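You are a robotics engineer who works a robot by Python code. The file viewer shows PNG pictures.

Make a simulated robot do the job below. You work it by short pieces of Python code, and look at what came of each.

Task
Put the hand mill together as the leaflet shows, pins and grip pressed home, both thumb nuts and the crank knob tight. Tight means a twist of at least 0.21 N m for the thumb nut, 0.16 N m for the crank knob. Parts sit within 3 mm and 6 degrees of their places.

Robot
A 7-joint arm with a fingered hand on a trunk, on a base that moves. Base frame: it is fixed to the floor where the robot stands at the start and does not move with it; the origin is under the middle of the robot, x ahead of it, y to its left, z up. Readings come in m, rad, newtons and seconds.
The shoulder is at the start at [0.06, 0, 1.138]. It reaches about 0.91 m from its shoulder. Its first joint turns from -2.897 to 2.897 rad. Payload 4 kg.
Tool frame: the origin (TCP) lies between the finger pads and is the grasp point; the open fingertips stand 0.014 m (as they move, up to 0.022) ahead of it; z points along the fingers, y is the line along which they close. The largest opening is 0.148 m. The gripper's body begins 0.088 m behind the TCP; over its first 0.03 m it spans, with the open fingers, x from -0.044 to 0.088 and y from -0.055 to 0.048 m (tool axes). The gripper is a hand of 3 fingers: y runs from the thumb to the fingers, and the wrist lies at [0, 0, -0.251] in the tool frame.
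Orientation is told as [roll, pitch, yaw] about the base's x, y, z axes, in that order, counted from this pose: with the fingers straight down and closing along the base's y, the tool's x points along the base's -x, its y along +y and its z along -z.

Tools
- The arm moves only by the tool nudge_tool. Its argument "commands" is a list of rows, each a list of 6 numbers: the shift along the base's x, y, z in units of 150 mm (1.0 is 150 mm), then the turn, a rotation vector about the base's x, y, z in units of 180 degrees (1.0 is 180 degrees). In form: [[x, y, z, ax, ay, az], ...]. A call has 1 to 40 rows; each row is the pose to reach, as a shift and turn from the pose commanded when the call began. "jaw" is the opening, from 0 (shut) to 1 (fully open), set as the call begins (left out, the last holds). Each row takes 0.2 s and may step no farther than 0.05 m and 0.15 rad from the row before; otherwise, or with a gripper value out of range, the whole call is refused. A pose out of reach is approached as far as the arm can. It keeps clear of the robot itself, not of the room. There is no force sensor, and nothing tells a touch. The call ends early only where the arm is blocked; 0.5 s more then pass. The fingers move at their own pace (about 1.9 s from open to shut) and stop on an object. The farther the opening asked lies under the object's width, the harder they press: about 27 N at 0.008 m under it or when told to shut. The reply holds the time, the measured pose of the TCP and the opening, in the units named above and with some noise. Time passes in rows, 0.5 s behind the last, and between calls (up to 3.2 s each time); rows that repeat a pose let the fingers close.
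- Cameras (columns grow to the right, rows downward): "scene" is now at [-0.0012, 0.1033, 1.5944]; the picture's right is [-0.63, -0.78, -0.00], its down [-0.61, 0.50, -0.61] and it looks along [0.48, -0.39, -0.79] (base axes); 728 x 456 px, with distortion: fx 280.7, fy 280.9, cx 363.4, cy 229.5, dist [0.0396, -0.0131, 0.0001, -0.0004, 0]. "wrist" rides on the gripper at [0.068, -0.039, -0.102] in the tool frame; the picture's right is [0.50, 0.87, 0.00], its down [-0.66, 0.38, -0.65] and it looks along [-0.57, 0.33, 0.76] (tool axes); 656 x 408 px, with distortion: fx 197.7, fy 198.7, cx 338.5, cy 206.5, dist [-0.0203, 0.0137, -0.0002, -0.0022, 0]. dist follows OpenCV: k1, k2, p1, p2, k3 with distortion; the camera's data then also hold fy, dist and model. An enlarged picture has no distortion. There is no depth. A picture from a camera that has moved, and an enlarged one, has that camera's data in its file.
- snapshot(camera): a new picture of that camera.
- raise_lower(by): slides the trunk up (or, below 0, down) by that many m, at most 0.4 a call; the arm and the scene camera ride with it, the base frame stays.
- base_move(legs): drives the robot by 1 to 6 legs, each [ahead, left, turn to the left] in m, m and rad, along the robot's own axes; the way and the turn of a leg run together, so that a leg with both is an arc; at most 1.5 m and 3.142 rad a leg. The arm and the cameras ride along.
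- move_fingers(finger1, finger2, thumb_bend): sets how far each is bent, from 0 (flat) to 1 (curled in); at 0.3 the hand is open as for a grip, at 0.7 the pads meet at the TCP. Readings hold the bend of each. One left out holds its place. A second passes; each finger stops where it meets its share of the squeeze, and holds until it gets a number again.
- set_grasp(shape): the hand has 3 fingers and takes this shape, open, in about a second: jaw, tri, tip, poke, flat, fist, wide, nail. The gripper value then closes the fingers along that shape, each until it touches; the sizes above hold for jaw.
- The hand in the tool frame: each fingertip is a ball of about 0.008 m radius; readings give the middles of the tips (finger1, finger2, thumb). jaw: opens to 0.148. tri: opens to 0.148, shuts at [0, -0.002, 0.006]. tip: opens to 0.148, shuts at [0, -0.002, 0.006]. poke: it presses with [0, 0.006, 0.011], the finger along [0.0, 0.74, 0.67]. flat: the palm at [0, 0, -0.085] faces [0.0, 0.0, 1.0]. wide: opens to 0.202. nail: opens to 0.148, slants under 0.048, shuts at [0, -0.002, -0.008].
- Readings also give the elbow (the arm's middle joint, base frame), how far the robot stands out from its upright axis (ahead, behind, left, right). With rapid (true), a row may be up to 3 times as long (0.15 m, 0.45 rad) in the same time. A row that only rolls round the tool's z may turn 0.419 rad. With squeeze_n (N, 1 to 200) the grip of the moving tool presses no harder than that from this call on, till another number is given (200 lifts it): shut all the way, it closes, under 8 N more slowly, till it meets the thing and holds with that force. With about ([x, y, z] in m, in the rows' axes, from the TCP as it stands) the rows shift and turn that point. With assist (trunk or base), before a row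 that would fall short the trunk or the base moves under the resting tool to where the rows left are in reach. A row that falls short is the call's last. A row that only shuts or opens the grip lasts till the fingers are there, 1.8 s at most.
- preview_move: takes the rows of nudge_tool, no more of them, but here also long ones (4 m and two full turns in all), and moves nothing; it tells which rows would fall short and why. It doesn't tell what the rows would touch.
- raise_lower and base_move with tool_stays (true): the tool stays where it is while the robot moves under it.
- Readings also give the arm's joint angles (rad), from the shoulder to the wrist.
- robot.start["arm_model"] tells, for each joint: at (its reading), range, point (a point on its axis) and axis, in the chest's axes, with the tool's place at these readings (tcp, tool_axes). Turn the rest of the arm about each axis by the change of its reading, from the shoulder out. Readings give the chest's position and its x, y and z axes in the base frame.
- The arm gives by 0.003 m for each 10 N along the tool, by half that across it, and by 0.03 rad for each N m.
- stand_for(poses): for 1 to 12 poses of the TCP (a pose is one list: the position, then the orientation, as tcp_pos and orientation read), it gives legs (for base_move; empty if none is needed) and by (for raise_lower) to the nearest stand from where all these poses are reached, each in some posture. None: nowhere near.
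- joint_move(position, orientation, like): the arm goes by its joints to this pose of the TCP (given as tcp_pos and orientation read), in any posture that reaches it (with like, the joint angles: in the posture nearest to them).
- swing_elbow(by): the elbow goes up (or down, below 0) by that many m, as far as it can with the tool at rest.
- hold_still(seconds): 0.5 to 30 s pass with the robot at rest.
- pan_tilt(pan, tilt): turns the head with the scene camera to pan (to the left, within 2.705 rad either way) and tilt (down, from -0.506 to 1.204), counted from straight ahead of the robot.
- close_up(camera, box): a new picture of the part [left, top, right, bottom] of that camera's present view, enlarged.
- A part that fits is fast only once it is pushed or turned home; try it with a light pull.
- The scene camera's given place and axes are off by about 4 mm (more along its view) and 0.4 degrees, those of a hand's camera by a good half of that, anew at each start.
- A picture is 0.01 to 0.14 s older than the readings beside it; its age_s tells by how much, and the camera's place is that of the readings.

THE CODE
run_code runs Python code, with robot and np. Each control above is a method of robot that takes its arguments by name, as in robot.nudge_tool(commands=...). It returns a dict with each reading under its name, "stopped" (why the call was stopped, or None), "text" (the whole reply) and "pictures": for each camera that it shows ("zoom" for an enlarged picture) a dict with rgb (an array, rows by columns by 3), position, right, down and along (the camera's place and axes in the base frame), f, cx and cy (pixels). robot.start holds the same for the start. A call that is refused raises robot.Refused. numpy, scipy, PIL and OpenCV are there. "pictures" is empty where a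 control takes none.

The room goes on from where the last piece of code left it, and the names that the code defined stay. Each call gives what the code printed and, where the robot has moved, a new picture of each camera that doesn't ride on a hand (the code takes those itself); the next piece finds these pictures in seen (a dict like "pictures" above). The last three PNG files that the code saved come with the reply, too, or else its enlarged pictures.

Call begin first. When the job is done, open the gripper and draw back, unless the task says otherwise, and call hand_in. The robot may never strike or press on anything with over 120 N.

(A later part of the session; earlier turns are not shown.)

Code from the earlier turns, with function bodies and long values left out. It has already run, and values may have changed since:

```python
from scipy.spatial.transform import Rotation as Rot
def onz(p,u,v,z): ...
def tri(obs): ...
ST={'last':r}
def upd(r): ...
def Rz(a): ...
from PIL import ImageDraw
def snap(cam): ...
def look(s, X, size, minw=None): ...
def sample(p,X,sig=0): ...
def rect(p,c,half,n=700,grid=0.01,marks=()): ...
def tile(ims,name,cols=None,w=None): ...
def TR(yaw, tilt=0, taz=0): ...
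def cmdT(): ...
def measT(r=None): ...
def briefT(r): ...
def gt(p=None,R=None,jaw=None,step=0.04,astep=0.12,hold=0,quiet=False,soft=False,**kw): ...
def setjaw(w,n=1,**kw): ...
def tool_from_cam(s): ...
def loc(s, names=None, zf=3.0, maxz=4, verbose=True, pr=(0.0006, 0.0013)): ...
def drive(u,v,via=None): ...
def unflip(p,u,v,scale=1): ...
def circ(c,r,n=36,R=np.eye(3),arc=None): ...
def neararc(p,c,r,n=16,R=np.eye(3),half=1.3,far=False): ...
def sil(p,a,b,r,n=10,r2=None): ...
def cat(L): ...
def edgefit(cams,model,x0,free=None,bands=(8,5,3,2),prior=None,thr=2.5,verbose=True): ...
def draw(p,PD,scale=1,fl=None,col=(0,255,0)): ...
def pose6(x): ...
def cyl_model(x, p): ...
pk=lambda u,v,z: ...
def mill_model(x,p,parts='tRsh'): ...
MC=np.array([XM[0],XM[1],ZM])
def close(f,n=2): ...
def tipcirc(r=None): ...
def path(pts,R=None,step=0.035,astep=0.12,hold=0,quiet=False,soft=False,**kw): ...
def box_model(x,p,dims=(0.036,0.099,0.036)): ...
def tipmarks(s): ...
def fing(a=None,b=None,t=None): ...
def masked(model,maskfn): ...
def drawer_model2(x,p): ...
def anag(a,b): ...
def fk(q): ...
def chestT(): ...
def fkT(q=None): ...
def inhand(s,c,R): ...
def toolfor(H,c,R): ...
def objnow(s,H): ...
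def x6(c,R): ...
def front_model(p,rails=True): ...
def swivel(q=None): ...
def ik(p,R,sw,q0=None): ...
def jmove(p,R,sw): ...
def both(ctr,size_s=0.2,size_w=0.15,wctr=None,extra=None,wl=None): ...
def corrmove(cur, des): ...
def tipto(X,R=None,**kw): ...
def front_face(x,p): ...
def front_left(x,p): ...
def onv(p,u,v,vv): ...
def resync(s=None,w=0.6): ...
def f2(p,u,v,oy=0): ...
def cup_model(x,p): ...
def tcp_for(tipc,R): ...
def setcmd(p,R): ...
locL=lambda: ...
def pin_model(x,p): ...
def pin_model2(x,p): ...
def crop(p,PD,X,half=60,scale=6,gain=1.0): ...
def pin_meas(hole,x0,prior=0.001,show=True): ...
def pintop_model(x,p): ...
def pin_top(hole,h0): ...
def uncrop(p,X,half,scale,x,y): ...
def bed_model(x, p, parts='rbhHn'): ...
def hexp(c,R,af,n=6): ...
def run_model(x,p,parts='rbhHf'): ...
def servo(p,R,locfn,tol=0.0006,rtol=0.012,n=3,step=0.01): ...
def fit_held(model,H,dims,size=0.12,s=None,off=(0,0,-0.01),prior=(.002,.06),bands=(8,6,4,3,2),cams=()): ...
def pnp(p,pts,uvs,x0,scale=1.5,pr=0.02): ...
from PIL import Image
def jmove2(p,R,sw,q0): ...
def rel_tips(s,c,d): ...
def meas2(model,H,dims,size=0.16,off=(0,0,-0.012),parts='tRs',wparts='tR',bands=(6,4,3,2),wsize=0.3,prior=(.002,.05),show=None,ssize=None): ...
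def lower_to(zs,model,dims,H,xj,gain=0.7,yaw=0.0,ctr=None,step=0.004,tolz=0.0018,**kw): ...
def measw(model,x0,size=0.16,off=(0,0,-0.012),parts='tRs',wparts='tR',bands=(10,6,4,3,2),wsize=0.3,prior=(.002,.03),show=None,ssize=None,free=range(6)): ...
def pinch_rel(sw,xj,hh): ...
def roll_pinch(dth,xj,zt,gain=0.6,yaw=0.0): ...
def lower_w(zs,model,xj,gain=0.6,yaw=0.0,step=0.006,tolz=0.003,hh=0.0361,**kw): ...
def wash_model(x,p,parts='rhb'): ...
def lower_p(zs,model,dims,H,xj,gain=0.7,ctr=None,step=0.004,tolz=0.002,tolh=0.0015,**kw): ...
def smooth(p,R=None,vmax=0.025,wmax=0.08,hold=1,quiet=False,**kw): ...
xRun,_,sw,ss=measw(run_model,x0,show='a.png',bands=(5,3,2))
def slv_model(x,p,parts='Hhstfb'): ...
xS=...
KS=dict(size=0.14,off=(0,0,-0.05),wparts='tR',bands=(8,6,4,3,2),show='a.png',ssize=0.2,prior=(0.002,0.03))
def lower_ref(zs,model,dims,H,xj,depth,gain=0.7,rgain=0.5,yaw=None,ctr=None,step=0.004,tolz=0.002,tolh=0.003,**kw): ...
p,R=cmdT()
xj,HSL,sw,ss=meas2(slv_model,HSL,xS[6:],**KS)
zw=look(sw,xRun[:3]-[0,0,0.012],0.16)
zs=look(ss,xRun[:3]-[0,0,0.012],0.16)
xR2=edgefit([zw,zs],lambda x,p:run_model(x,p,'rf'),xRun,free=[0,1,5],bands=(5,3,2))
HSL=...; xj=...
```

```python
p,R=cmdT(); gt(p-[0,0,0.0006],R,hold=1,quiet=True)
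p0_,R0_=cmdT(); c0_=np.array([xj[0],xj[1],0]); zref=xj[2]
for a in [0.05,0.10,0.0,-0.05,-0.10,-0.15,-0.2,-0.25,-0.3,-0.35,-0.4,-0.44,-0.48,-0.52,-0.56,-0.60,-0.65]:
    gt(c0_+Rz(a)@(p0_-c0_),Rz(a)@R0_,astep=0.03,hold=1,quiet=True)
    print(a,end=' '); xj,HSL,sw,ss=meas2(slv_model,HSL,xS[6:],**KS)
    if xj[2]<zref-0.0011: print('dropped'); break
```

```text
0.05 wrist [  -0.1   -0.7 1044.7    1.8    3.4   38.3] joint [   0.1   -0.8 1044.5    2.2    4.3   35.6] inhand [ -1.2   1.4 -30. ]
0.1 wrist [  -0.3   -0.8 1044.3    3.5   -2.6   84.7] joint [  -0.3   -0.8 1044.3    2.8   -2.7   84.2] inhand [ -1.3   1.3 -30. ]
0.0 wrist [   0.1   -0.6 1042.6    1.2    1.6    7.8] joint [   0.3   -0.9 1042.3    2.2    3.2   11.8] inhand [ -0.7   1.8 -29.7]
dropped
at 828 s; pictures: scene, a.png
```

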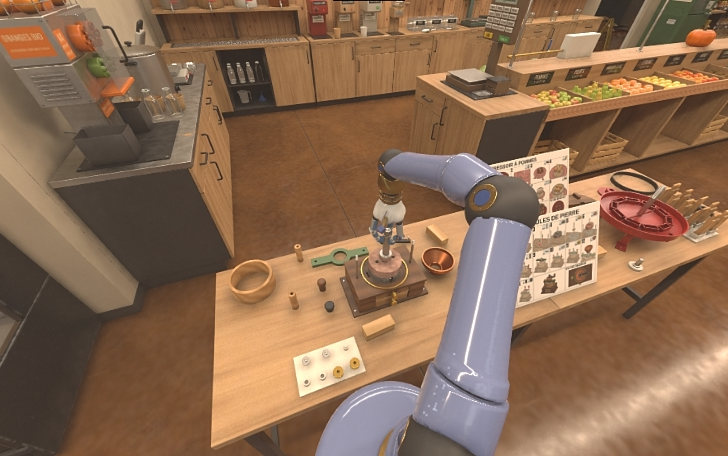

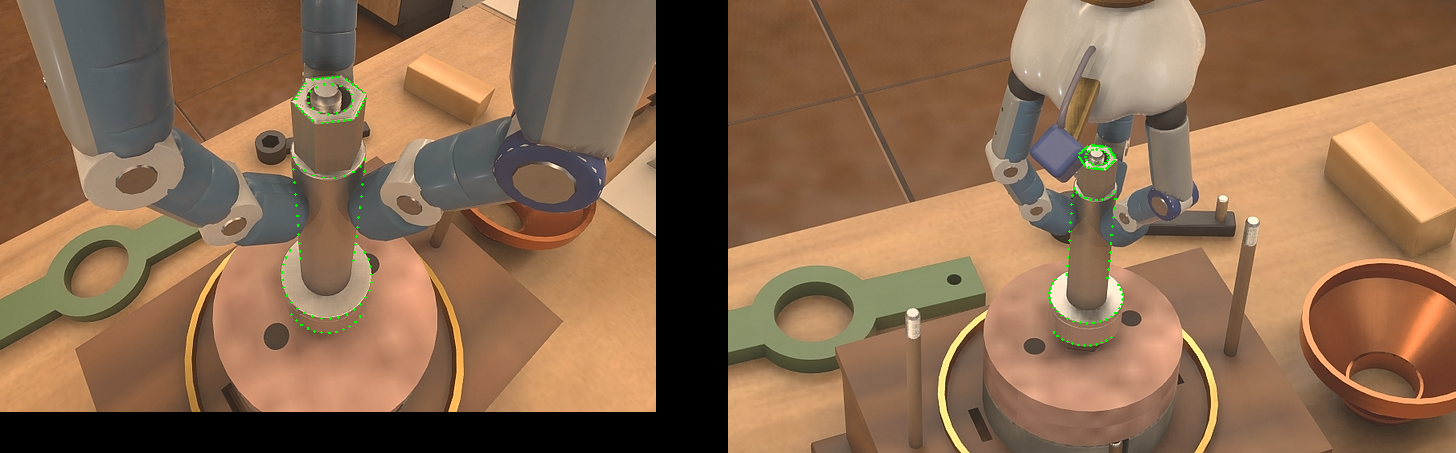

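```python
xj,HSL=lower_ref([1.039,1.036,1.033,1.0305,1.029],slv_model,xS[6:],HSL,xj,0.03,yaw=None,ctr=[xR2[0],xR2[1],0],rgain=0.0,gain=0.3,step=0.003,tolz=0.002,**KS)
```

```text
wrist [   0.3   -1.  1039.4    2.7    2.5    4.4] joint [   0.4   -1.1 1039.2    2.7    2.9    3.7] inhand [ -1.1   1.6 -29.3]
   want 1039.0 d [-0.2 -0.6  0.4] mouth off [ 0.2 -0.5]
wrist [  -0.3   -0.1 1036.8   -3.3   -2.8    2. ] joint [  -0.    -0.5 1036.4   -1.9   -1.3   -2.9] inhand [ -1.    1.6 -29.3]
   want 1036.0 d [-0.2 -0.2  0.2] mouth off [-0. -0.]
wrist [  -0.1   -0.7 1032.5    1.8   -1.1   -0. ] joint [  -0.2   -0.6 1032.4   -1.3   -3.3   -7. ] inhand [ -1.2   1.4 -29.3]
   want 1033.0 d [ 0.9 -1.3 -1.2] mouth off [-0.2 -0.1]
wrist [   0.1   -0.7 1030.2    1.5   -0.4   -7.1] joint [   0.2   -0.8 1030.1    1.3   -0.1  -11.9] inhand [ -1.5   1.3 -29. ]
   want 1030.5 d [ 0.4 -0.4 -0.6] mouth off [ 0.2 -0.3]
wrist [   0.7   -0.7 1030.2    3.3    3.7   -5.2] joint [   0.9   -1.  1029.7    4.7    5.1  -12.3] inhand [ -1.4   1.5 -29.3]
   want 1029.0 d [ 0.7 -0.4 -0.1] mouth off [ 0.7 -0.3]
at 834 s; pictures: scene, a.png
```

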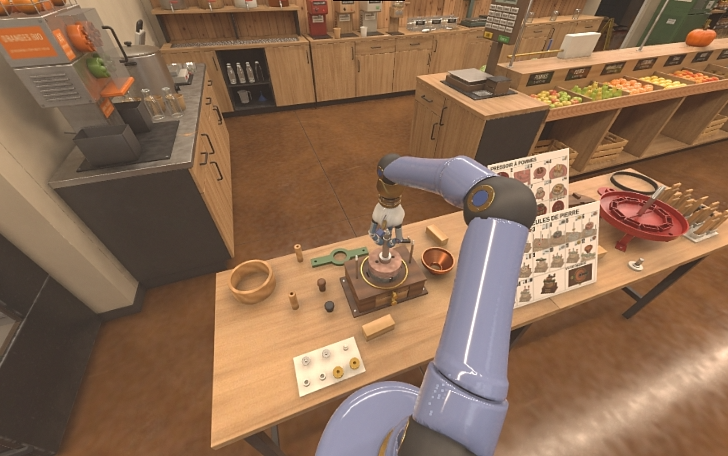

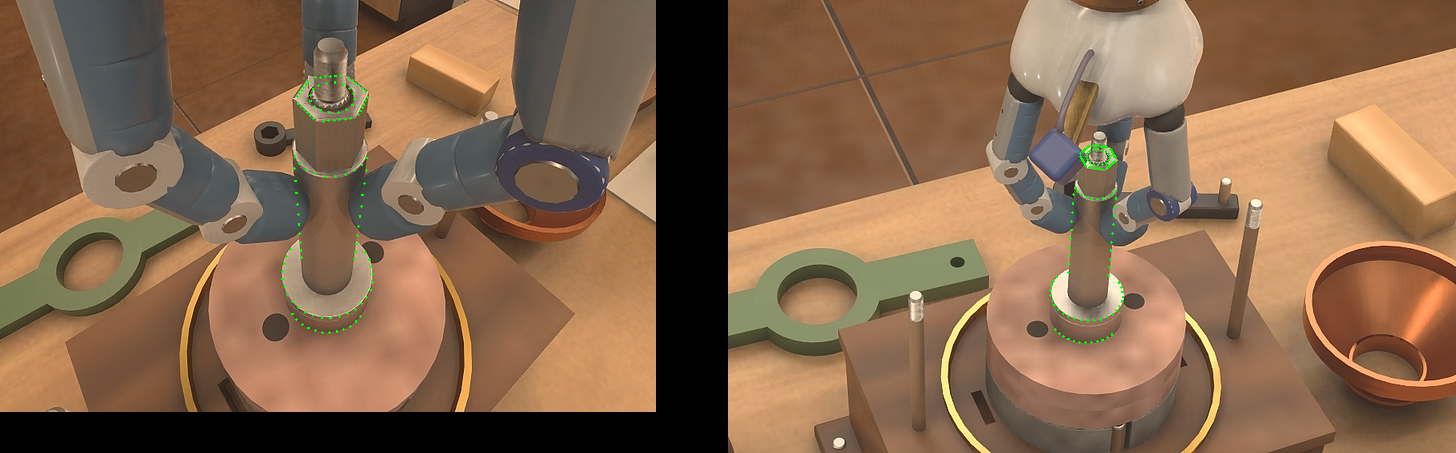

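```python
setjaw(0.05,n=4)
x0=xj.copy()
xSl,_,sw,ss=measw(slv_model,x0,size=0.14,off=(0,0,-0.05),bands=(5,3,2),ssize=0.2)
p,R=cmdT(); gt([p[0],p[1],1.09],R,step=0.03)
gt([0.60,-0.15,1.09],TR(np.radians(-40)),step=0.04)
drive(0.20,-0.08)
upd(robot.pan_tilt(pan=0.15,tilt=0.9))
RC=np.array([0.78,0.11,0.83])
gt(RC+[-0.04,0,0.13],TR(np.radians(-30)),step=0.04,hold=1,jaw=1.0)
s1=locL(); z1=look(s1,RC-[0,0,0.03],0.22)
ss=loc(snap('scene'),verbose=False); zs=look(ss,RC-[0,0,0.03],0.24)
tile([draw(s1,np.zeros((0,3))),draw(z1,np.zeros((0,3))),zs],'a.png',cols=2)
```

```text
joint [   0.6   -0.8 1030.1    4.2    3.8   -5.1] inhand [ -2.4   2.4 -29.6]
t=836.6 pT=[ 627.6713 -332.8419 1088.4  ] d=[-1.6726 0.7301 -1.6  ] dR=[ 3.6841 -4.1135 1.8094] yaw=-67.6 w=0.0492 q=[0.829, 0.766, 0.937, 1.314, -0.618, 1.346, -0.291]
t=838.1 pT=[ 603.3808 -151.2589 1089.  ] d=[ 3.3808 -1.2589 -1.  ] dR=[-4.7422 -2.5518 3.0267] yaw=-39.8 w=0.0492 q=[0.648, 0.7, 1.089, 1.538, -0.641, 1.297, -0.351]
robot [ 0.1986 -0.0782  1.1526] head 0.0008420527439385594 None t=839.9 pT=[ 749.6987 -51.2779 1089.  ] d=[0. 0. 0.] dR=[0. 0. 0.] yaw=-39.9 w=0.0492 q=[0.649, 0.702, 1.091, 1.536, -0.639, 1.297, -0.351]
t=842.9 pT=[740.5386 111.7733 958.1  ] d=[ 0.5386 1.7733 -1.9  ] dR=[-2.232  0.1345 -0.5022] yaw=-30.0 w=0.148 q=[0.218, 0.929, 0.935, 1.555, -0.819, 1.087, -0.122]
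at 843 s; pictures: scene, a.png
```

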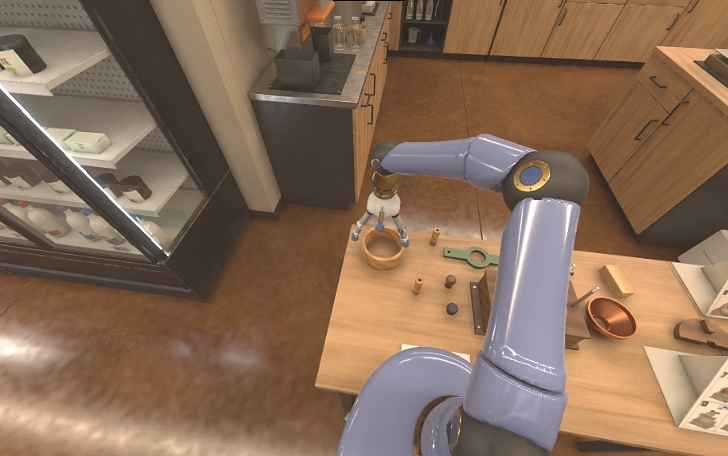

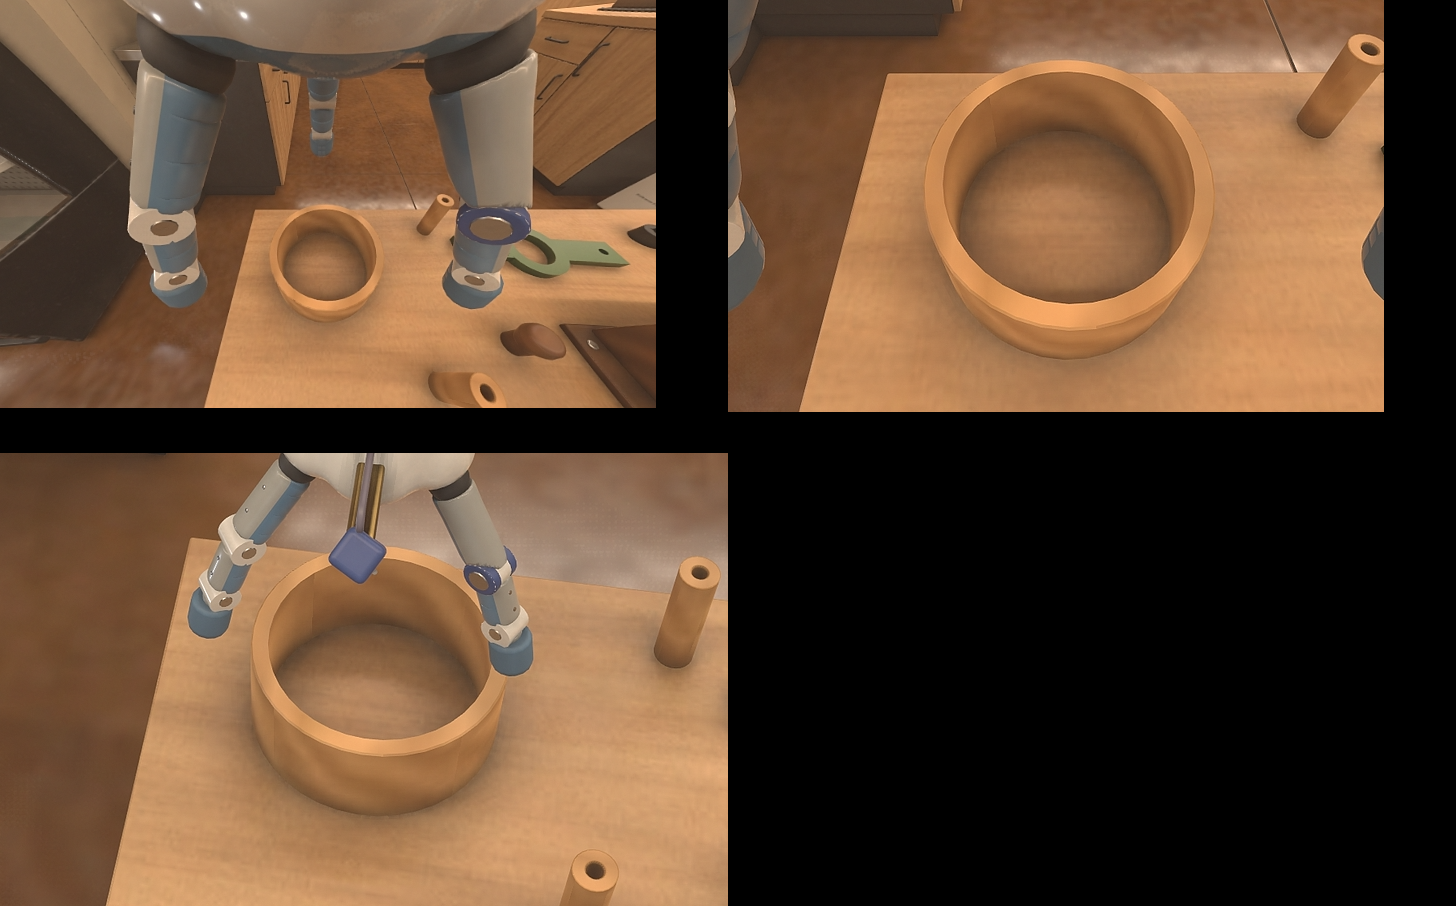

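```python
def ring_model(x,p,parts='oibBs'):
    c,R=pose6(x);ro,ri,h=x[6:9];a=R[:,2];L=[]
    if 'o' in parts: L.append(circ(c,ro,56,R))
    if 'i' in parts: L.append(circ(c,ri,48,R))
    if 'b' in parts: L.append(neararc(p,c-a*h,ro,16,R,0.85))
    if 'B' in parts: L.append(neararc(p,c-a*h,ri,14,R,0.9,far=True))
    if 's' in parts and np.linalg.norm(np.cross(p['position']-c,a))>ro*1.3: L.append(sil(p,c,c-a*h,ro,6))
    return cat(L)
# rough start from picked pixels
a_=onz(zs,378,(756-453),0.83); b_=onz(zs,378,(547-453),0.83); print(a_,b_,(a_+b_)/2)
x0=np.r_[(a_+b_)/2,0,0,0,0.074,0.064,0.07]
xC=edgefit([z1,zs],lambda x,p:ring_model(x,p,'oibB'),x0,free=[0,1,2,6,7,8],bands=(14,10,8,6,4,3,2))
X1,e=tri([(z1,*unflip(z1,1366-728,49,1)),(zs,700,573-453)]); print('spacer1',X1,e)
tile([draw(z,ring_model(xC,z)) for z in (z1,zs)],'a.png',cols=2)
```

```text
[0.7106 0.0964 0.83  ] [0.8554 0.112  0.83  ] [0.783  0.1042 0.83  ]
fit [787.95 104.04 824.7    0.     0.     0.    73.8   63.94  65.28] inl [0.59, 0.56]
spacer1 [ 0.8619 -0.0763  0.8337] [0.0005, 0.0005]
at 843 s; pictures: a.png
```

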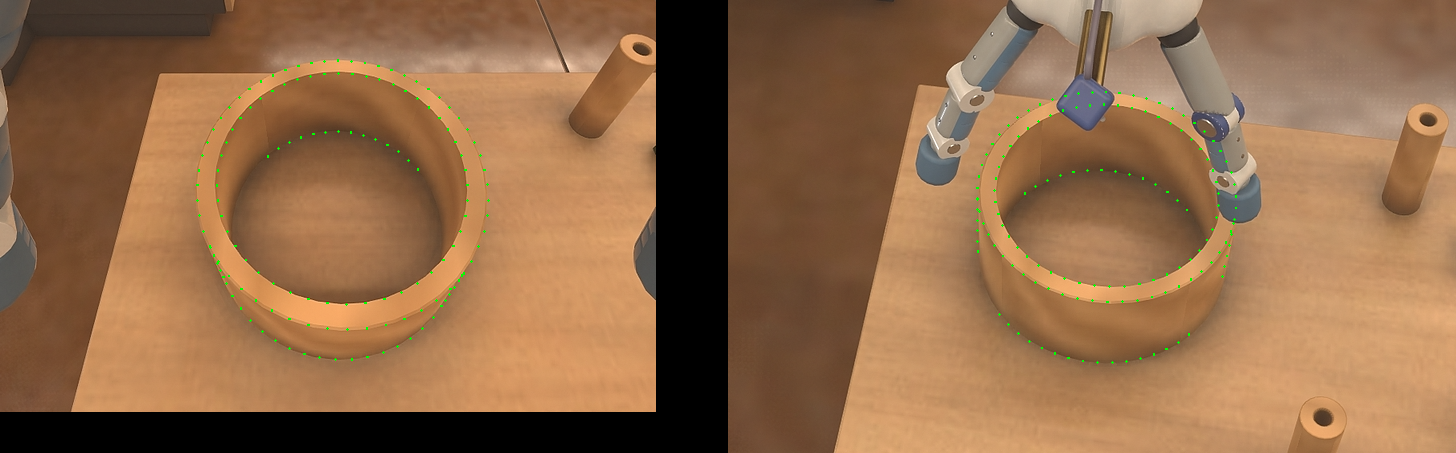

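```python
upd(robot.nudge_tool(commands=[[0]*6],jaw=1.0,squeeze_n=200))
fing(0.08,0.08,0.42); fing(0.08,0.08,0.42)
aC=np.radians(10); dC=np.array([np.cos(aC),np.sin(aC),0]); RCg=TR(aC-np.pi/2,0.30,aC)
PINC=np.array([0,0.047,0.001])
pC=np.array([xC[0],xC[1],0.817])-RCg@PINC
gt(pC+[0,0,0.075],RCg,step=0.03,hold=1)
s2=locL(); z2=look(s2,xC[:3]-[0,0,0.02],0.2)
ss=loc(snap('scene'),verbose=False); zs2=look(ss,xC[:3]-[0,0,0.03],0.24)
xC=edgefit([z1,z2,zs2],lambda x,p:ring_model(x,p,'oibB'),xC,free=[0,1,2,6,7,8],bands=(14,10,8,6,4,3,2))
tile([draw(z,ring_model(xC,z)) for z in (z1,z2,zs2)],'a.png',cols=2)
```

```text
bend [0.09, 0.09, 0.21] [[91.0, 53.3, -8.6], [-92.3, 52.9, -8.2], [0.5, -80.7, 5.0]]
bend [0.08, 0.08, 0.22] [[92.3, 52.4, -9.0], [-92.3, 52.9, -8.2], [0.3, -79.1, 5.1]]
t=847.6 pT=[743.1319 97.0137 879.8  ] d=[-0.3081 0.8193 0.7341] dR=[-1.1573 0.8128 -2.8371] yaw=-80.2 w=0.134 q=[0.002, 0.785, 0.471, 1.901, -1.098, 0.41, 1.127]
fit [787.75 104.05 825.33   0.     0.     0.    73.6   63.87  65.53] inl [0.56, 0.7, 0.4]
at 848 s; pictures: scene, a.png
```

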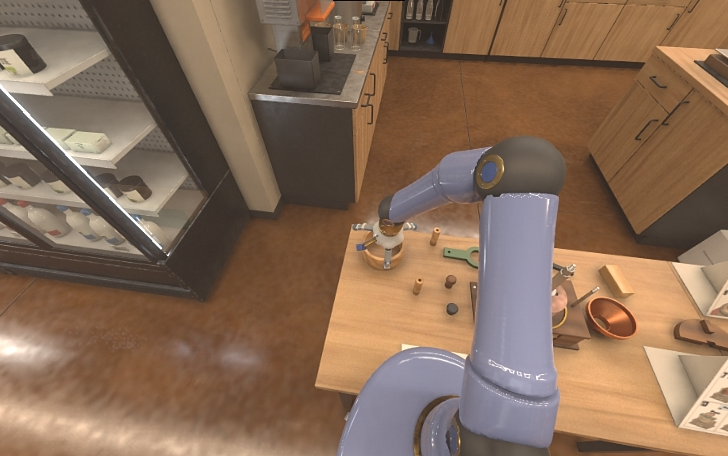

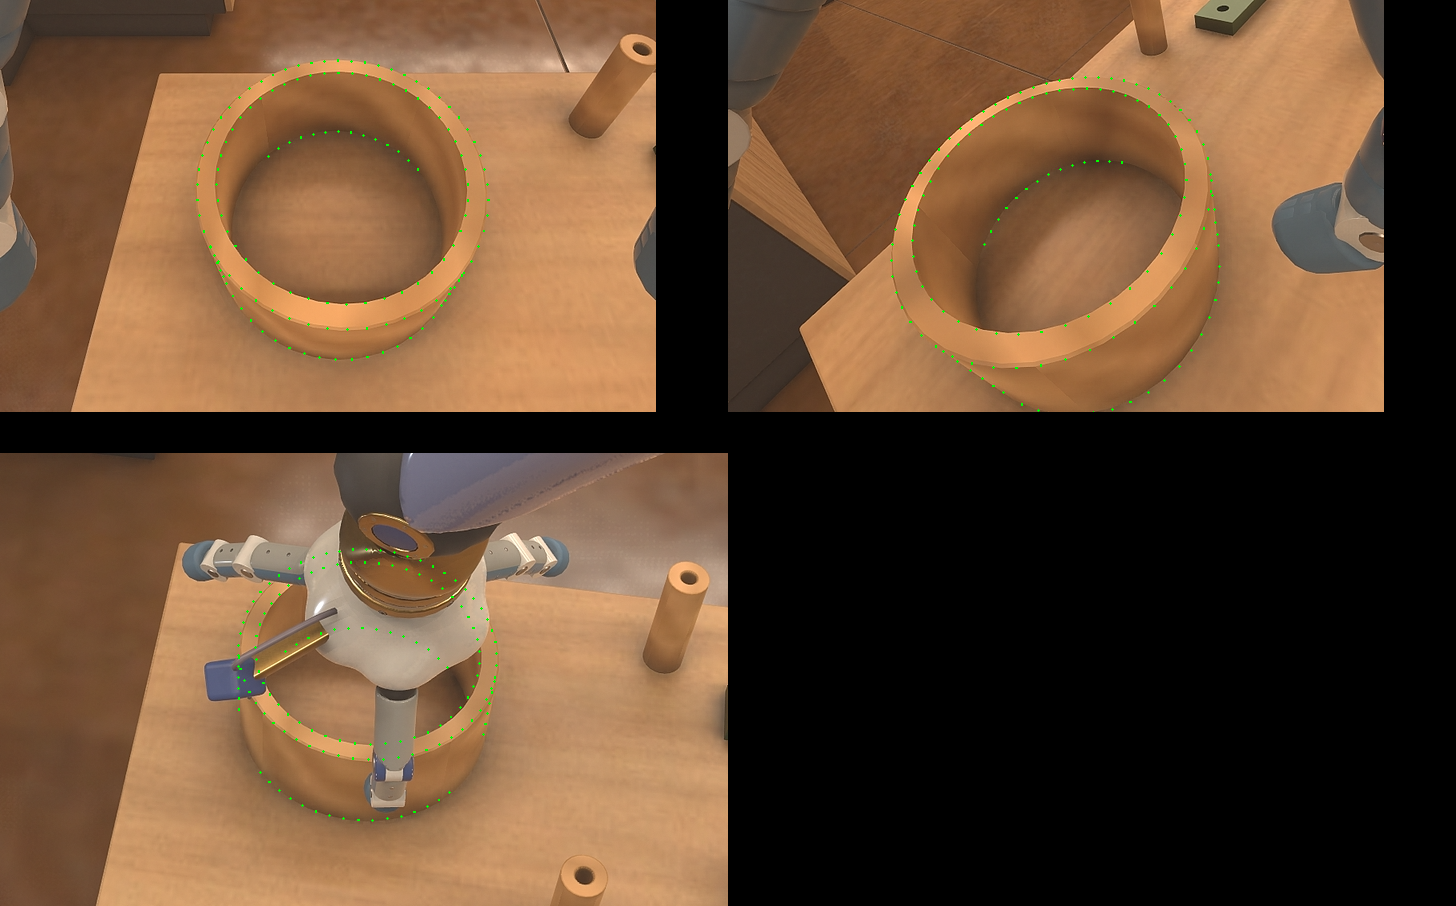

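```python
def fprof(s,off=0.0,res=0.0003):
    pt,Rt=tool_from_cam(s); er=np.array([np.cos(np.pi/6),0.5,0]); en=np.array([0.5,-np.cos(np.pi/6),0])
    rr=np.arange(0.0,0.13,res); zz=np.arange(-0.10,0.03,res); A,B=np.meshgrid(rr,zz)
    P=A[...,None]*er+B[...,None]*np.array([0,0,1.])+off*en
    I=Image.fromarray(np.nan_to_num(sample(s,pt+P@Rt.T)).clip(0,255).astype(np.uint8)); d=ImageDraw.Draw(I)
    for r in np.arange(0,0.13,0.01):
        for z in np.arange(-0.1,0.03,0.01):
            x,y=r/res,(z+0.1)/res; d.line([x-2,y,x+2,y],fill=(0,255,255)); d.line([x,y-2,x,y+2],fill=(0,255,255))
    t=np.array(ST['last']['fingertips'][0]); x,y=t@er/res,(t[2]+0.1)/res; d.ellipse([x-8e-3/res,y-8e-3/res,x+8e-3/res,y+8e-3/res],outline=(255,0,255))
    return I
ims=[]
for b in (0.15,0.22,0.30,0.37):
    fing(b,b); ims.append(fprof(snap('wrist'),0.003))
tile(ims,'a.png',cols=4)
```

```text
bend [0.15, 0.15, 0.36] [[86.3, 49.0, -3.0], [-85.8, 48.6, -3.3], [0.1, -53.2, 2.0]]
bend [0.22, 0.22, 0.4] [[79.5, 46.5, 0.7], [-79.4, 44.8, 0.9], [0.6, -54.3, 4.7]]
bend [0.3, 0.3, 0.4] [[71.0, 40.8, 5.5], [-71.2, 41.3, 6.0], [-0.5, -55.7, 5.0]]
bend [0.37, 0.37, 0.4] [[59.9, 34.2, 5.7], [-59.5, 34.3, 4.9], [-0.1, -58.8, 6.2]]
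at 852 s; pictures: scene, a.png
```

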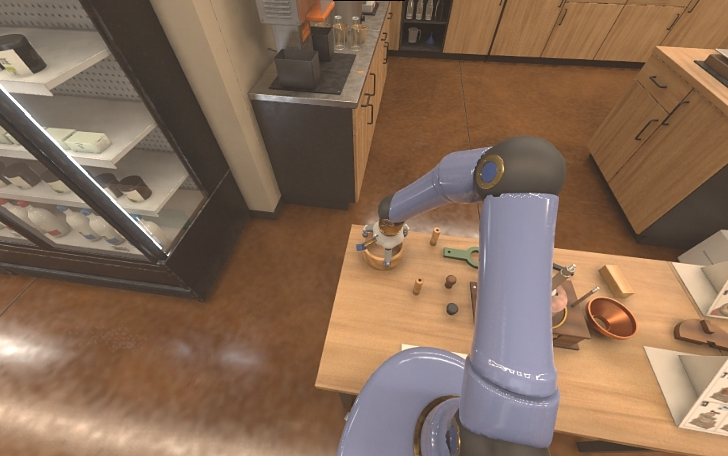

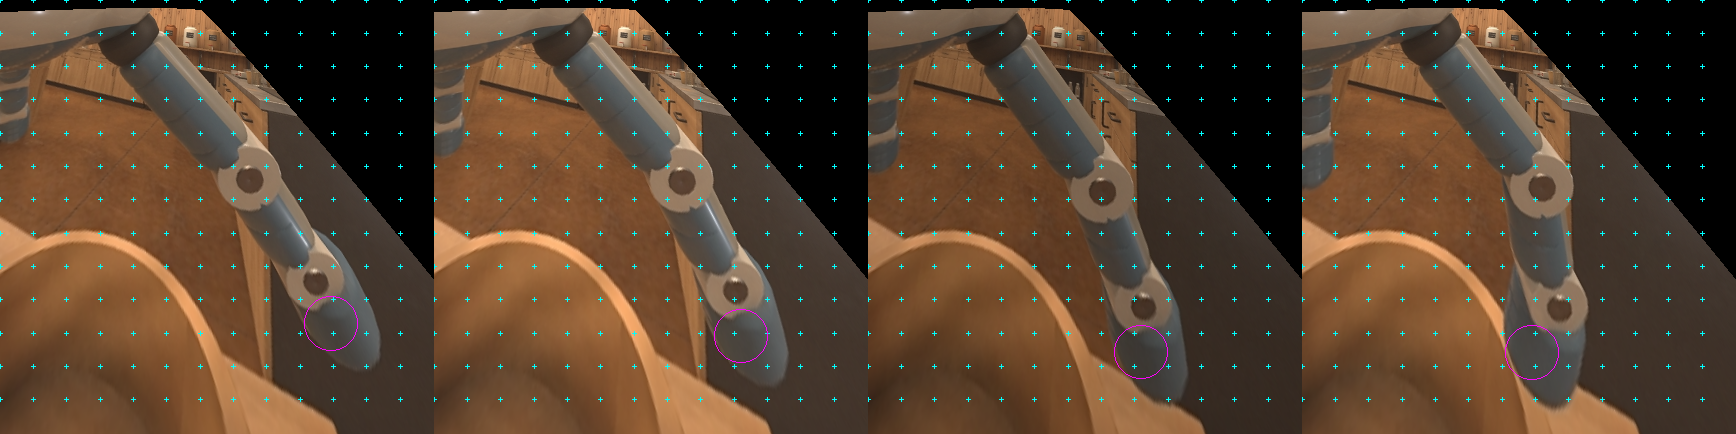

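```python
fing(0.06,0.06); fing(0.06,0.06)
PINC=np.array([0,0.0475,-0.013])
pC=np.array([xC[0],xC[1],xC[2]])-RCg@PINC
gt(pC+[0,0,0.03],RCg,step=0.02,hold=1)
s=servo(pC+[0,0,0.03],RCg,locL,n=2,tol=0.001)
rel_tips(s,xC[:3],dC)
gt(pC,RCg,step=0.01,hold=1)
s=locL(); z=look(s,xC[:3]-[0,0,0.02],0.22)
x=edgefit([z],ring_model,xC,free=[0,1,2],bands=(8,6,4,3,2))
rel_tips(s,x[:3],dC)
ss=loc(snap('scene'),verbose=False); zs2=look(ss,xC[:3]-[0,0,0.0],0.26)
tile([draw(z,ring_model(x,z)),zs2],'a.png')
```

```text
bend [0.08, 0.09, 0.35] [[91.5, 52.9, -9.1], [-92.3, 52.4, -8.1], [0.3, -55.4, 4.9]]
bend [0.06, 0.05, 0.37] [[93.5, 54.0, -11.3], [-94.0, 54.9, -9.8], [-0.8, -50.2, 1.8]]
t=856.4 pT=[747.1266 97.9581 830.4  ] d=[0.2858 1.1225 1.5278] dR=[-1.1573 0.8128 -2.8371] yaw=-80.2 w=0.1224 q=[-0.106, 0.888, 0.335, 1.857, -1.203, 0.312, 1.253]
 servo err [-0.25  1.57 -0.93] [-1.8 -2.1 -2.3]
 servo err [-0.8   2.27  0.06] [-1.5 -2.7 -3.7]
  tip along,side,up [ 6.6 95.8 30.3]
  tip along,side,up [  7.2 -91.8  29.5]
  tip along,side,up [-86.5   2.   -7.7]
t=858.6 pT=[747.9435 95.4878 799.2  ] d=[ 1.1026 -1.3479 0.3278] dR=[-1.1573 0.8128 -2.8371] yaw=-80.2 w=0.1231 q=[-0.148, 0.949, 0.267, 1.834, -1.3, 0.257, 1.358]
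fit [788.28 105.07 825.06   0.     0.     0.    73.6   63.87  65.53] inl [0.76]
  tip along,side,up [ 6.9 91.2  0.1]
  tip along,side,up [  7.6 -96.3  -0.8]
  tip along,side,up [-85.9  -2.1 -38.8]
at 859 s; pictures: scene, a.png
```

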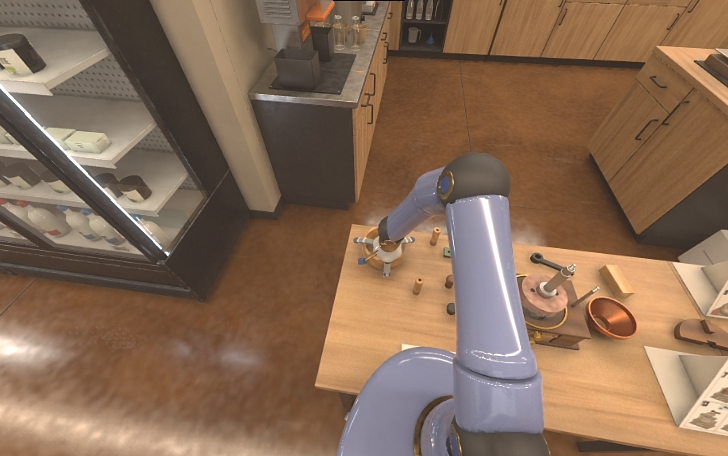

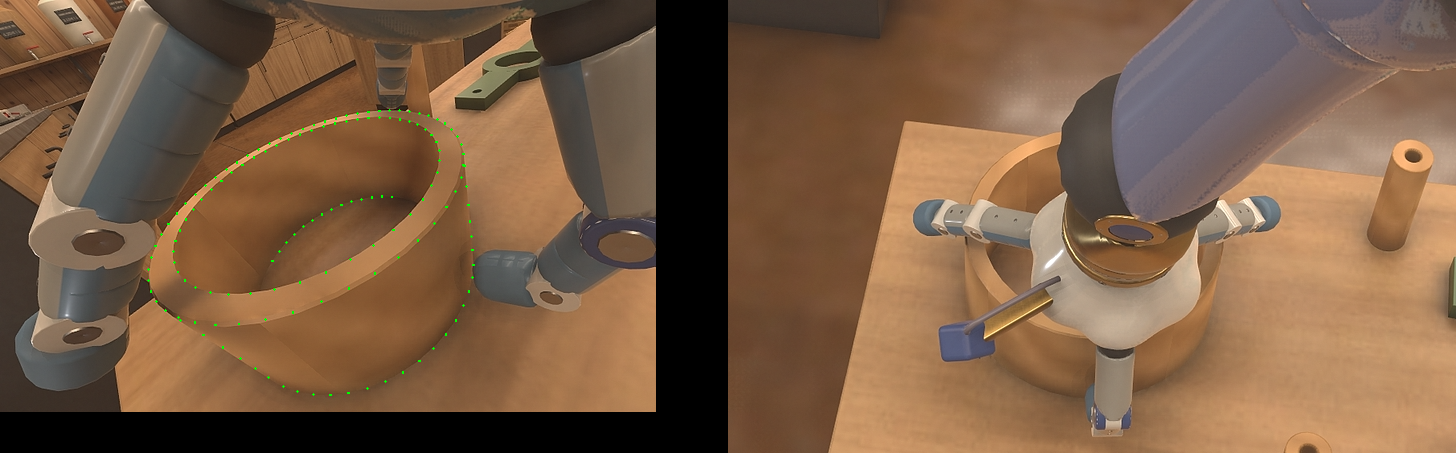

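```python
eC=np.array([-dC[1],dC[0],0])
p,R=cmdT(); gt(p+0.002*eC-[0,0,0.001],R,hold=1,quiet=True)
fing(0.33,0.33)
upd(robot.hold_still(seconds=0.8)); print(ST['last']['bend'],ST['last']['fingertips'],briefT(ST['last']))
s=locL(); z=look(s,xC[:3]-[0,0,0.02],0.22)
x=edgefit([z],ring_model,x,free=range(5),bands=(12,8,6,4,3,2),prior=[.003]*3+[.03]*3+[1]*3)
rel_tips(s,x[:3],dC); HC=inhand(s,*pose6(x)); im1=draw(z,ring_model(x,z))
p,R=cmdT(); gt(p+[0,0,0.010],R,step=0.003,hold=2)
x,s,z,H=fit_held(ring_model,HC,xC[6:],size=0.22,s=locL(),off=(0,0,-0.02),bands=(14,10,8,6,4,3,2))
print(HC[0]*1000,H[0]*1000,ST['last']['fingertips']); rel_tips(s,x[:3],dC)
tile([im1,draw(z,ring_model(x,z))],'a.png')
```

```text
bend [0.23, 0.2, 0.4] [[80.6, 43.6, 1.1], [-81.7, 43.3, -0.1], [-0.4, -45.3, -2.1]]
[0.23, 0.2, 0.4] [[0.0806, 0.0436, 0.0011], [-0.0817, 0.0433, -0.0001], [-0.0003, -0.0461, -0.002]] t=861.6 pT=[748.6123 97.1378 801.4  ] d=[ 2.1187 -1.6674 3.5278] dR=[ 1.8487 -4.7521 -1.8391] yaw=-80.1 w=0.1046 q=[-0.157, 0.946, 0.264, 1.833, -1.304, 0.253, 1.367]
fit [786.92 104.66 825.15   2.24   3.8    0.    73.6   63.87  65.53] inl [0.73]
  tip along,side,up [  3.   81.  -12.8]
  tip along,side,up [  2.2 -81.3 -11.9]
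  tip along,side,up [-83.6   0.2 -36.9]
t=862.8 pT=[746.7996 96.9271 806.8  ] d=[ 0.3061 -1.8782 -1.0722] dR=[-2.6555 3.5984 -4.8406] yaw=-80.3 w=0.1029 q=[-0.136, 0.932, 0.29, 1.843, -1.276, 0.274, 1.33]
fit [783.41 101.84 827.72  10.95  35.9   -3.88  73.6   63.87  65.53] inl [0.73]
[ -0.3789  44.6846 -12.0712] [-0.8229 41.9577 -9.6645] [[0.0791, 0.0421, 0.0018], [-0.0821, 0.0413, 0.0016], [-0.0003, -0.0461, -0.002]]
  tip along,side,up [  3.9  79.9 -11.1]
  tip along,side,up [  2.3 -81.3 -10.8]
  tip along,side,up [-81.9   0.9 -33.2]
at 863 s; pictures: scene, a.png
```

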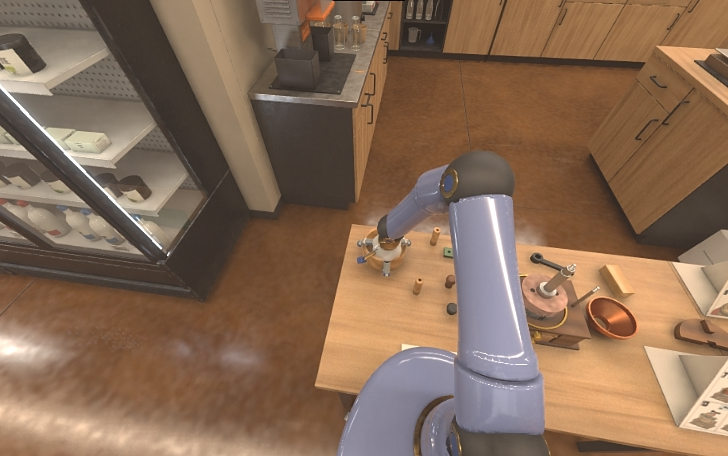

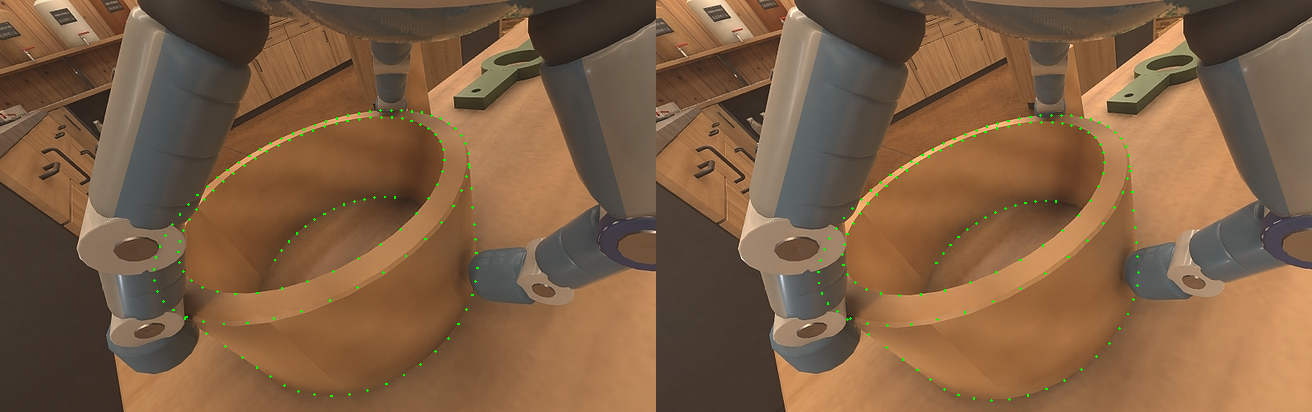

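```python
HC=H
p,R=cmdT(); gt(p+[0,0,0.012],R,step=0.003,hold=2)
x,s,z,H=fit_held(ring_model,HC,xC[6:],size=0.22,s=locL(),off=(0,0,-0.02),bands=(14,10,8,6,4,3,2))
print(HC[0]*1000,H[0]*1000,ST['last']['fingertips']); rel_tips(s,x[:3],dC)
upd(robot.hold_still(seconds=3.0)); HC=H
x,s,z,H=fit_held(ring_model,HC,xC[6:],size=0.22,s=locL(),off=(0,0,-0.02),bands=(14,10,8,6,4,3,2))
print(HC[0]*1000,H[0]*1000,ST['last']['fingertips']); rel_tips(s,x[:3],dC)
tile([draw(z,ring_model(x,z),1.5)],'a.png')
```

```text
t=864.5 pT=[746.2213 97.4888 824.4  ] d=[-0.2723 -1.3165 4.5278] dR=[-2.8935 -6.6051 1.1754] yaw=-79.9 w=0.0991 q=[-0.117, 0.895, 0.319, 1.859, -1.244, 0.302, 1.292]
fit [784.77 102.2  839.78  33.26  84.35 -47.42  73.6   63.87  65.53] inl [0.31]
[-0.8229 41.9577 -9.6645] [-1.8133 41.4867 -4.787 ] [[0.0628, 0.0377, 0.0088], [-0.0745, 0.0403, 0.0045], [0.0007, -0.0584, 0.0063]]
  tip along,side,up [  0.5  64.5 -14.6]
  tip along,side,up [  1.7 -72.8  -8.7]
  tip along,side,up [-91.9   2.2 -40.8]
fit [ 785.05  104.22  837.72   40.01   88.78 -121.97   73.6    63.87   65.53] inl [0.29]
[-1.8133 41.4867 -4.787 ] [-0.2596 41.3575 -2.6008] [[0.0616, 0.0375, 0.009], [-0.0745, 0.0403, 0.0045], [0.0007, -0.0584, 0.0063]]
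  tip along,side,up [ -0.3  61.8 -12.7]
  tip along,side,up [  1.2 -74.3  -6.6]
  tip along,side,up [-92.4   0.6 -38.6]
at 867 s; pictures: scene, a.png
```

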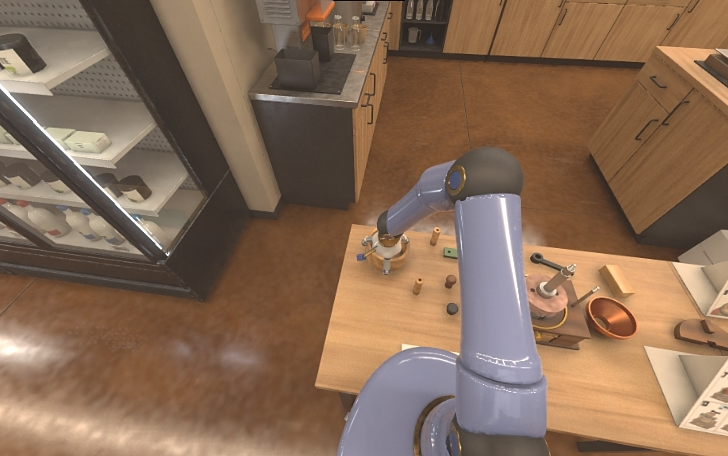

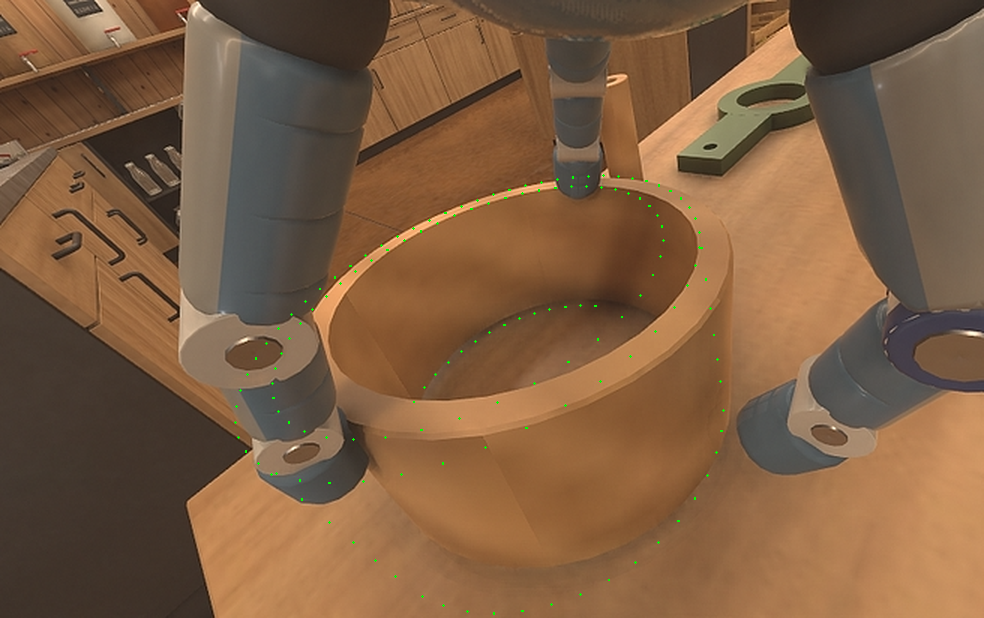

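```python
p,R=cmdT(); gt(p+[0,0,0.006],R,step=0.003,quiet=True)
fing(0.12,0.25)
p,R=cmdT(); gt(p+[0,0,0.075],R,step=0.015,hold=1)
s2=locL(); z2=look(s2,xC[:3]-[0,0,0.02],0.22)
ss=loc(snap('scene'),verbose=False); zs2=look(ss,xC[:3]-[0,0,0.03],0.24)
best=None
for du in (-0.008,0,0.008):
    for dv in (-0.02,-0.012,-0.004):
        x0=xC.copy(); x0[0]+=du; x0[1]+=dv
        x=edgefit([z2],ring_model,x0,free=[0,1],bands=(14,10,6,3,2))
```

```text
bend [0.13, 0.25, 0.38] [[88.2, 50.0, -4.8], [-76.1, 43.9, 3.0], [0.0, -56.9, 7.1]]
t=870.9 pT=[748.7269 95.2975 901.2  ] d=[ 2.2334 -3.5078 0.3278] dR=[1.7959 1.3323 0.1644] yaw=-80.0 w=0.1241 q=[0.051, 0.754, 0.531, 1.885, -1.016, 0.463, 1.028]
fit [783.38  82.38 825.33   0.     0.     0.    73.6   63.87  65.53] inl [0.77]
fit [782.76  92.07 825.33   0.     0.     0.    73.6   63.87  65.53] inl [0.21]
fit [782.67  92.36 825.33   0.     0.     0.    73.6   63.87  65.53] inl [0.18]
fit [783.4   82.39 825.33   0.     0.     0.    73.6   63.87  65.53] inl [0.78]
fit [786.69  91.64 825.33   0.     0.     0.    73.6   63.87  65.53] inl [0.18]
fit [786.31  91.76 825.33   0.     0.     0.    73.6   63.87  65.53] inl [0.19]
fit [793.6   83.   825.33   0.     0.     0.    73.6   63.87  65.53] inl [0.2]
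fit [791.79  88.61 825.33   0.     0.     0.    73.6   63.87  65.53] inl [0.21]
fit [791.37  93.87 825.33   0.     0.     0.    73.6   63.87  65.53] inl [0.14]
at 871 s; pictures: scene, 2349_zoom.png, 2350_zoom.png, 2351_zoom.png
```

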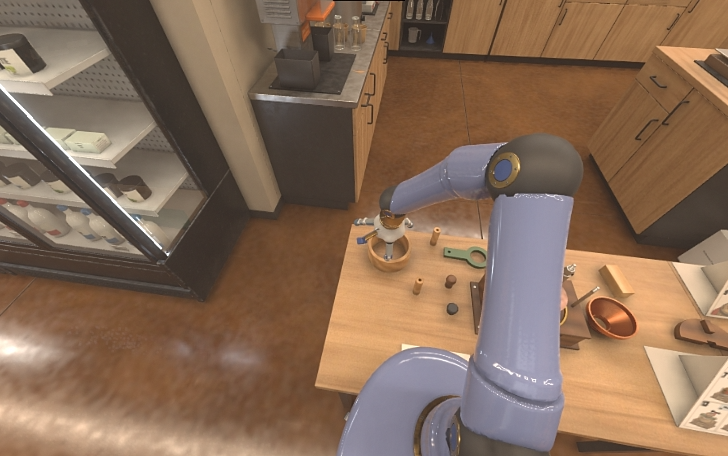

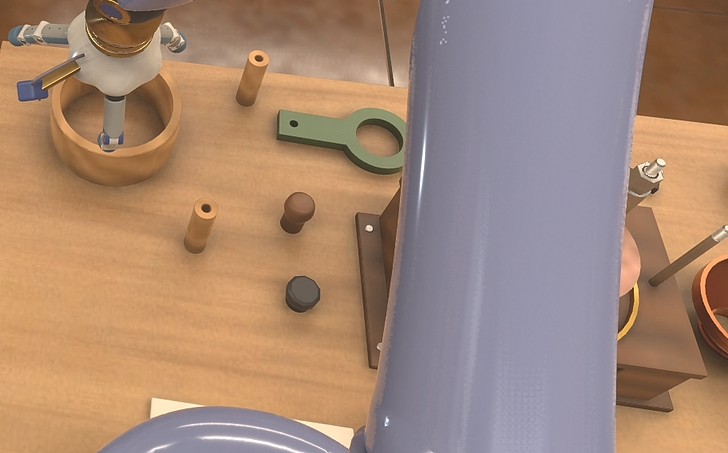

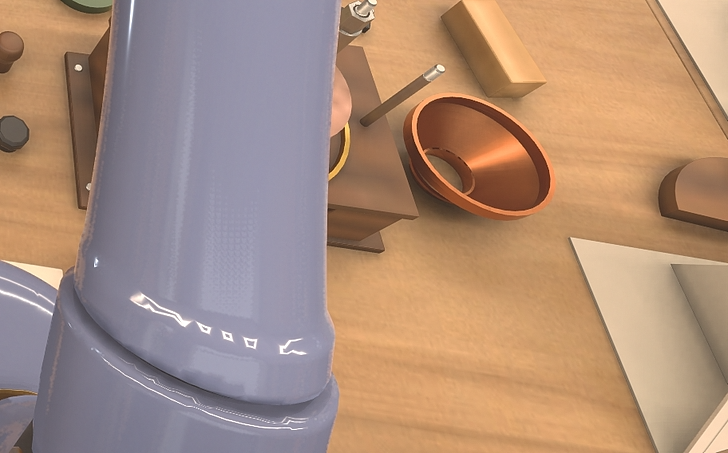

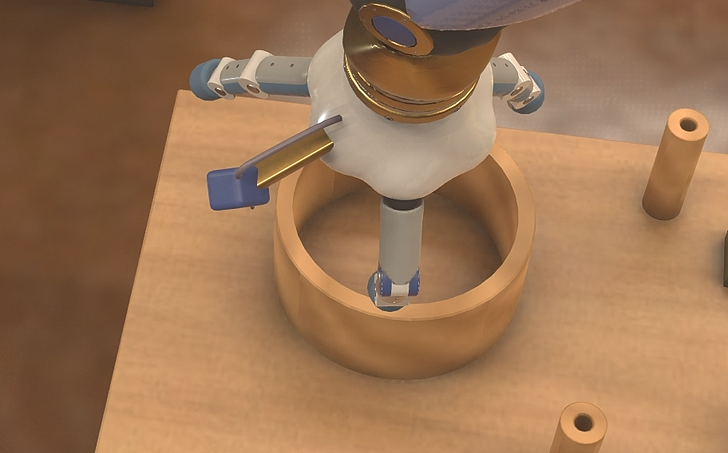

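```python
xC[0],xC[1]=0.7834,0.0824
fing(0.6,0.6); fing(0.6,0.6); fing(t=0.55); fing(t=0.55)
RCg=TR(aC-np.pi/2,0.22,aC); FIN=np.array([0,0.0128,0.006])
pC=np.array([xC[0],xC[1],xC[2]-0.007])-0.052*dC-RCg@FIN
gt(pC+[0,0,0.05]+0.005*dC,RCg,step=0.02)
gt(pC+[0,0,0.025]+0.005*dC,RCg,step=0.02,hold=1)
s=servo(pC+[0,0,0.025]+0.005*dC,RCg,locL,n=2,tol=0.001)
z=look(s,xC[:3]-[0,0,0.02],0.22)
x=edgefit([z],ring_model,xC,free=[0,1,2],bands=(8,6,4,3,2))
rel_tips(s,x[:3],dC)
tile([draw(z,ring_model(x,z)),rect(s,[x[0]-0.03,x[1],x[2]],0.1,marks=tipmarks(s))],'a.png')
```

```text
bend [0.5, 0.54, 0.43] [[35.8, 20.7, 12.7], [-30.1, 16.6, 9.9], [-0.3, -59.5, 6.0]]
bend [0.6, 0.6, 0.43] [[22.7, 14.0, 6.0], [-22.8, 12.5, 5.7], [0.4, -61.1, 6.4]]
bend [0.6, 0.6, 0.55] [[22.7, 14.0, 6.0], [-22.8, 12.5, 5.7], [0.2, -36.0, 6.0]]
bend [0.6, 0.6, 0.55] [[22.7, 14.0, 6.0], [-22.8, 12.5, 5.7], [0.2, -36.0, 6.0]]
t=875.9 pT=[724.6398 66.5951 870.2  ] d=[ 1.1169 -5.2469 -1.1909] dR=[ 3.4756 -2.4332 0.1589] yaw=-80.0 w=0.0398 q=[0.101, 0.791, 0.515, 1.937, -1.007, 0.44, 0.983]
t=876.9 pT=[724.6322 69.5071 846.6  ] d=[ 1.1094 -2.3349 0.2091] dR=[ 3.1281 -0.4636 0.1619] yaw=-80.0 w=0.0398 q=[0.066, 0.846, 0.475, 1.922, -1.089, 0.407, 1.061]
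 servo err [ 0.86 -3.02 -0.47] [ 1.2  0.6 -1.4]
 servo err [-0.42 -1.05 -0.3 ] [ 2.3 -1.4  0.5]
fit [783.21  82.33 825.49   0.     0.     0.    73.6   63.87  65.53] inl [0.62]
  tip along,side,up [-46.2  21.8  17.9]
  tip along,side,up [-47.7 -23.7  17.7]
  tip along,side,up [-95.   -0.7   6.8]
at 878 s; pictures: scene, a.png
```

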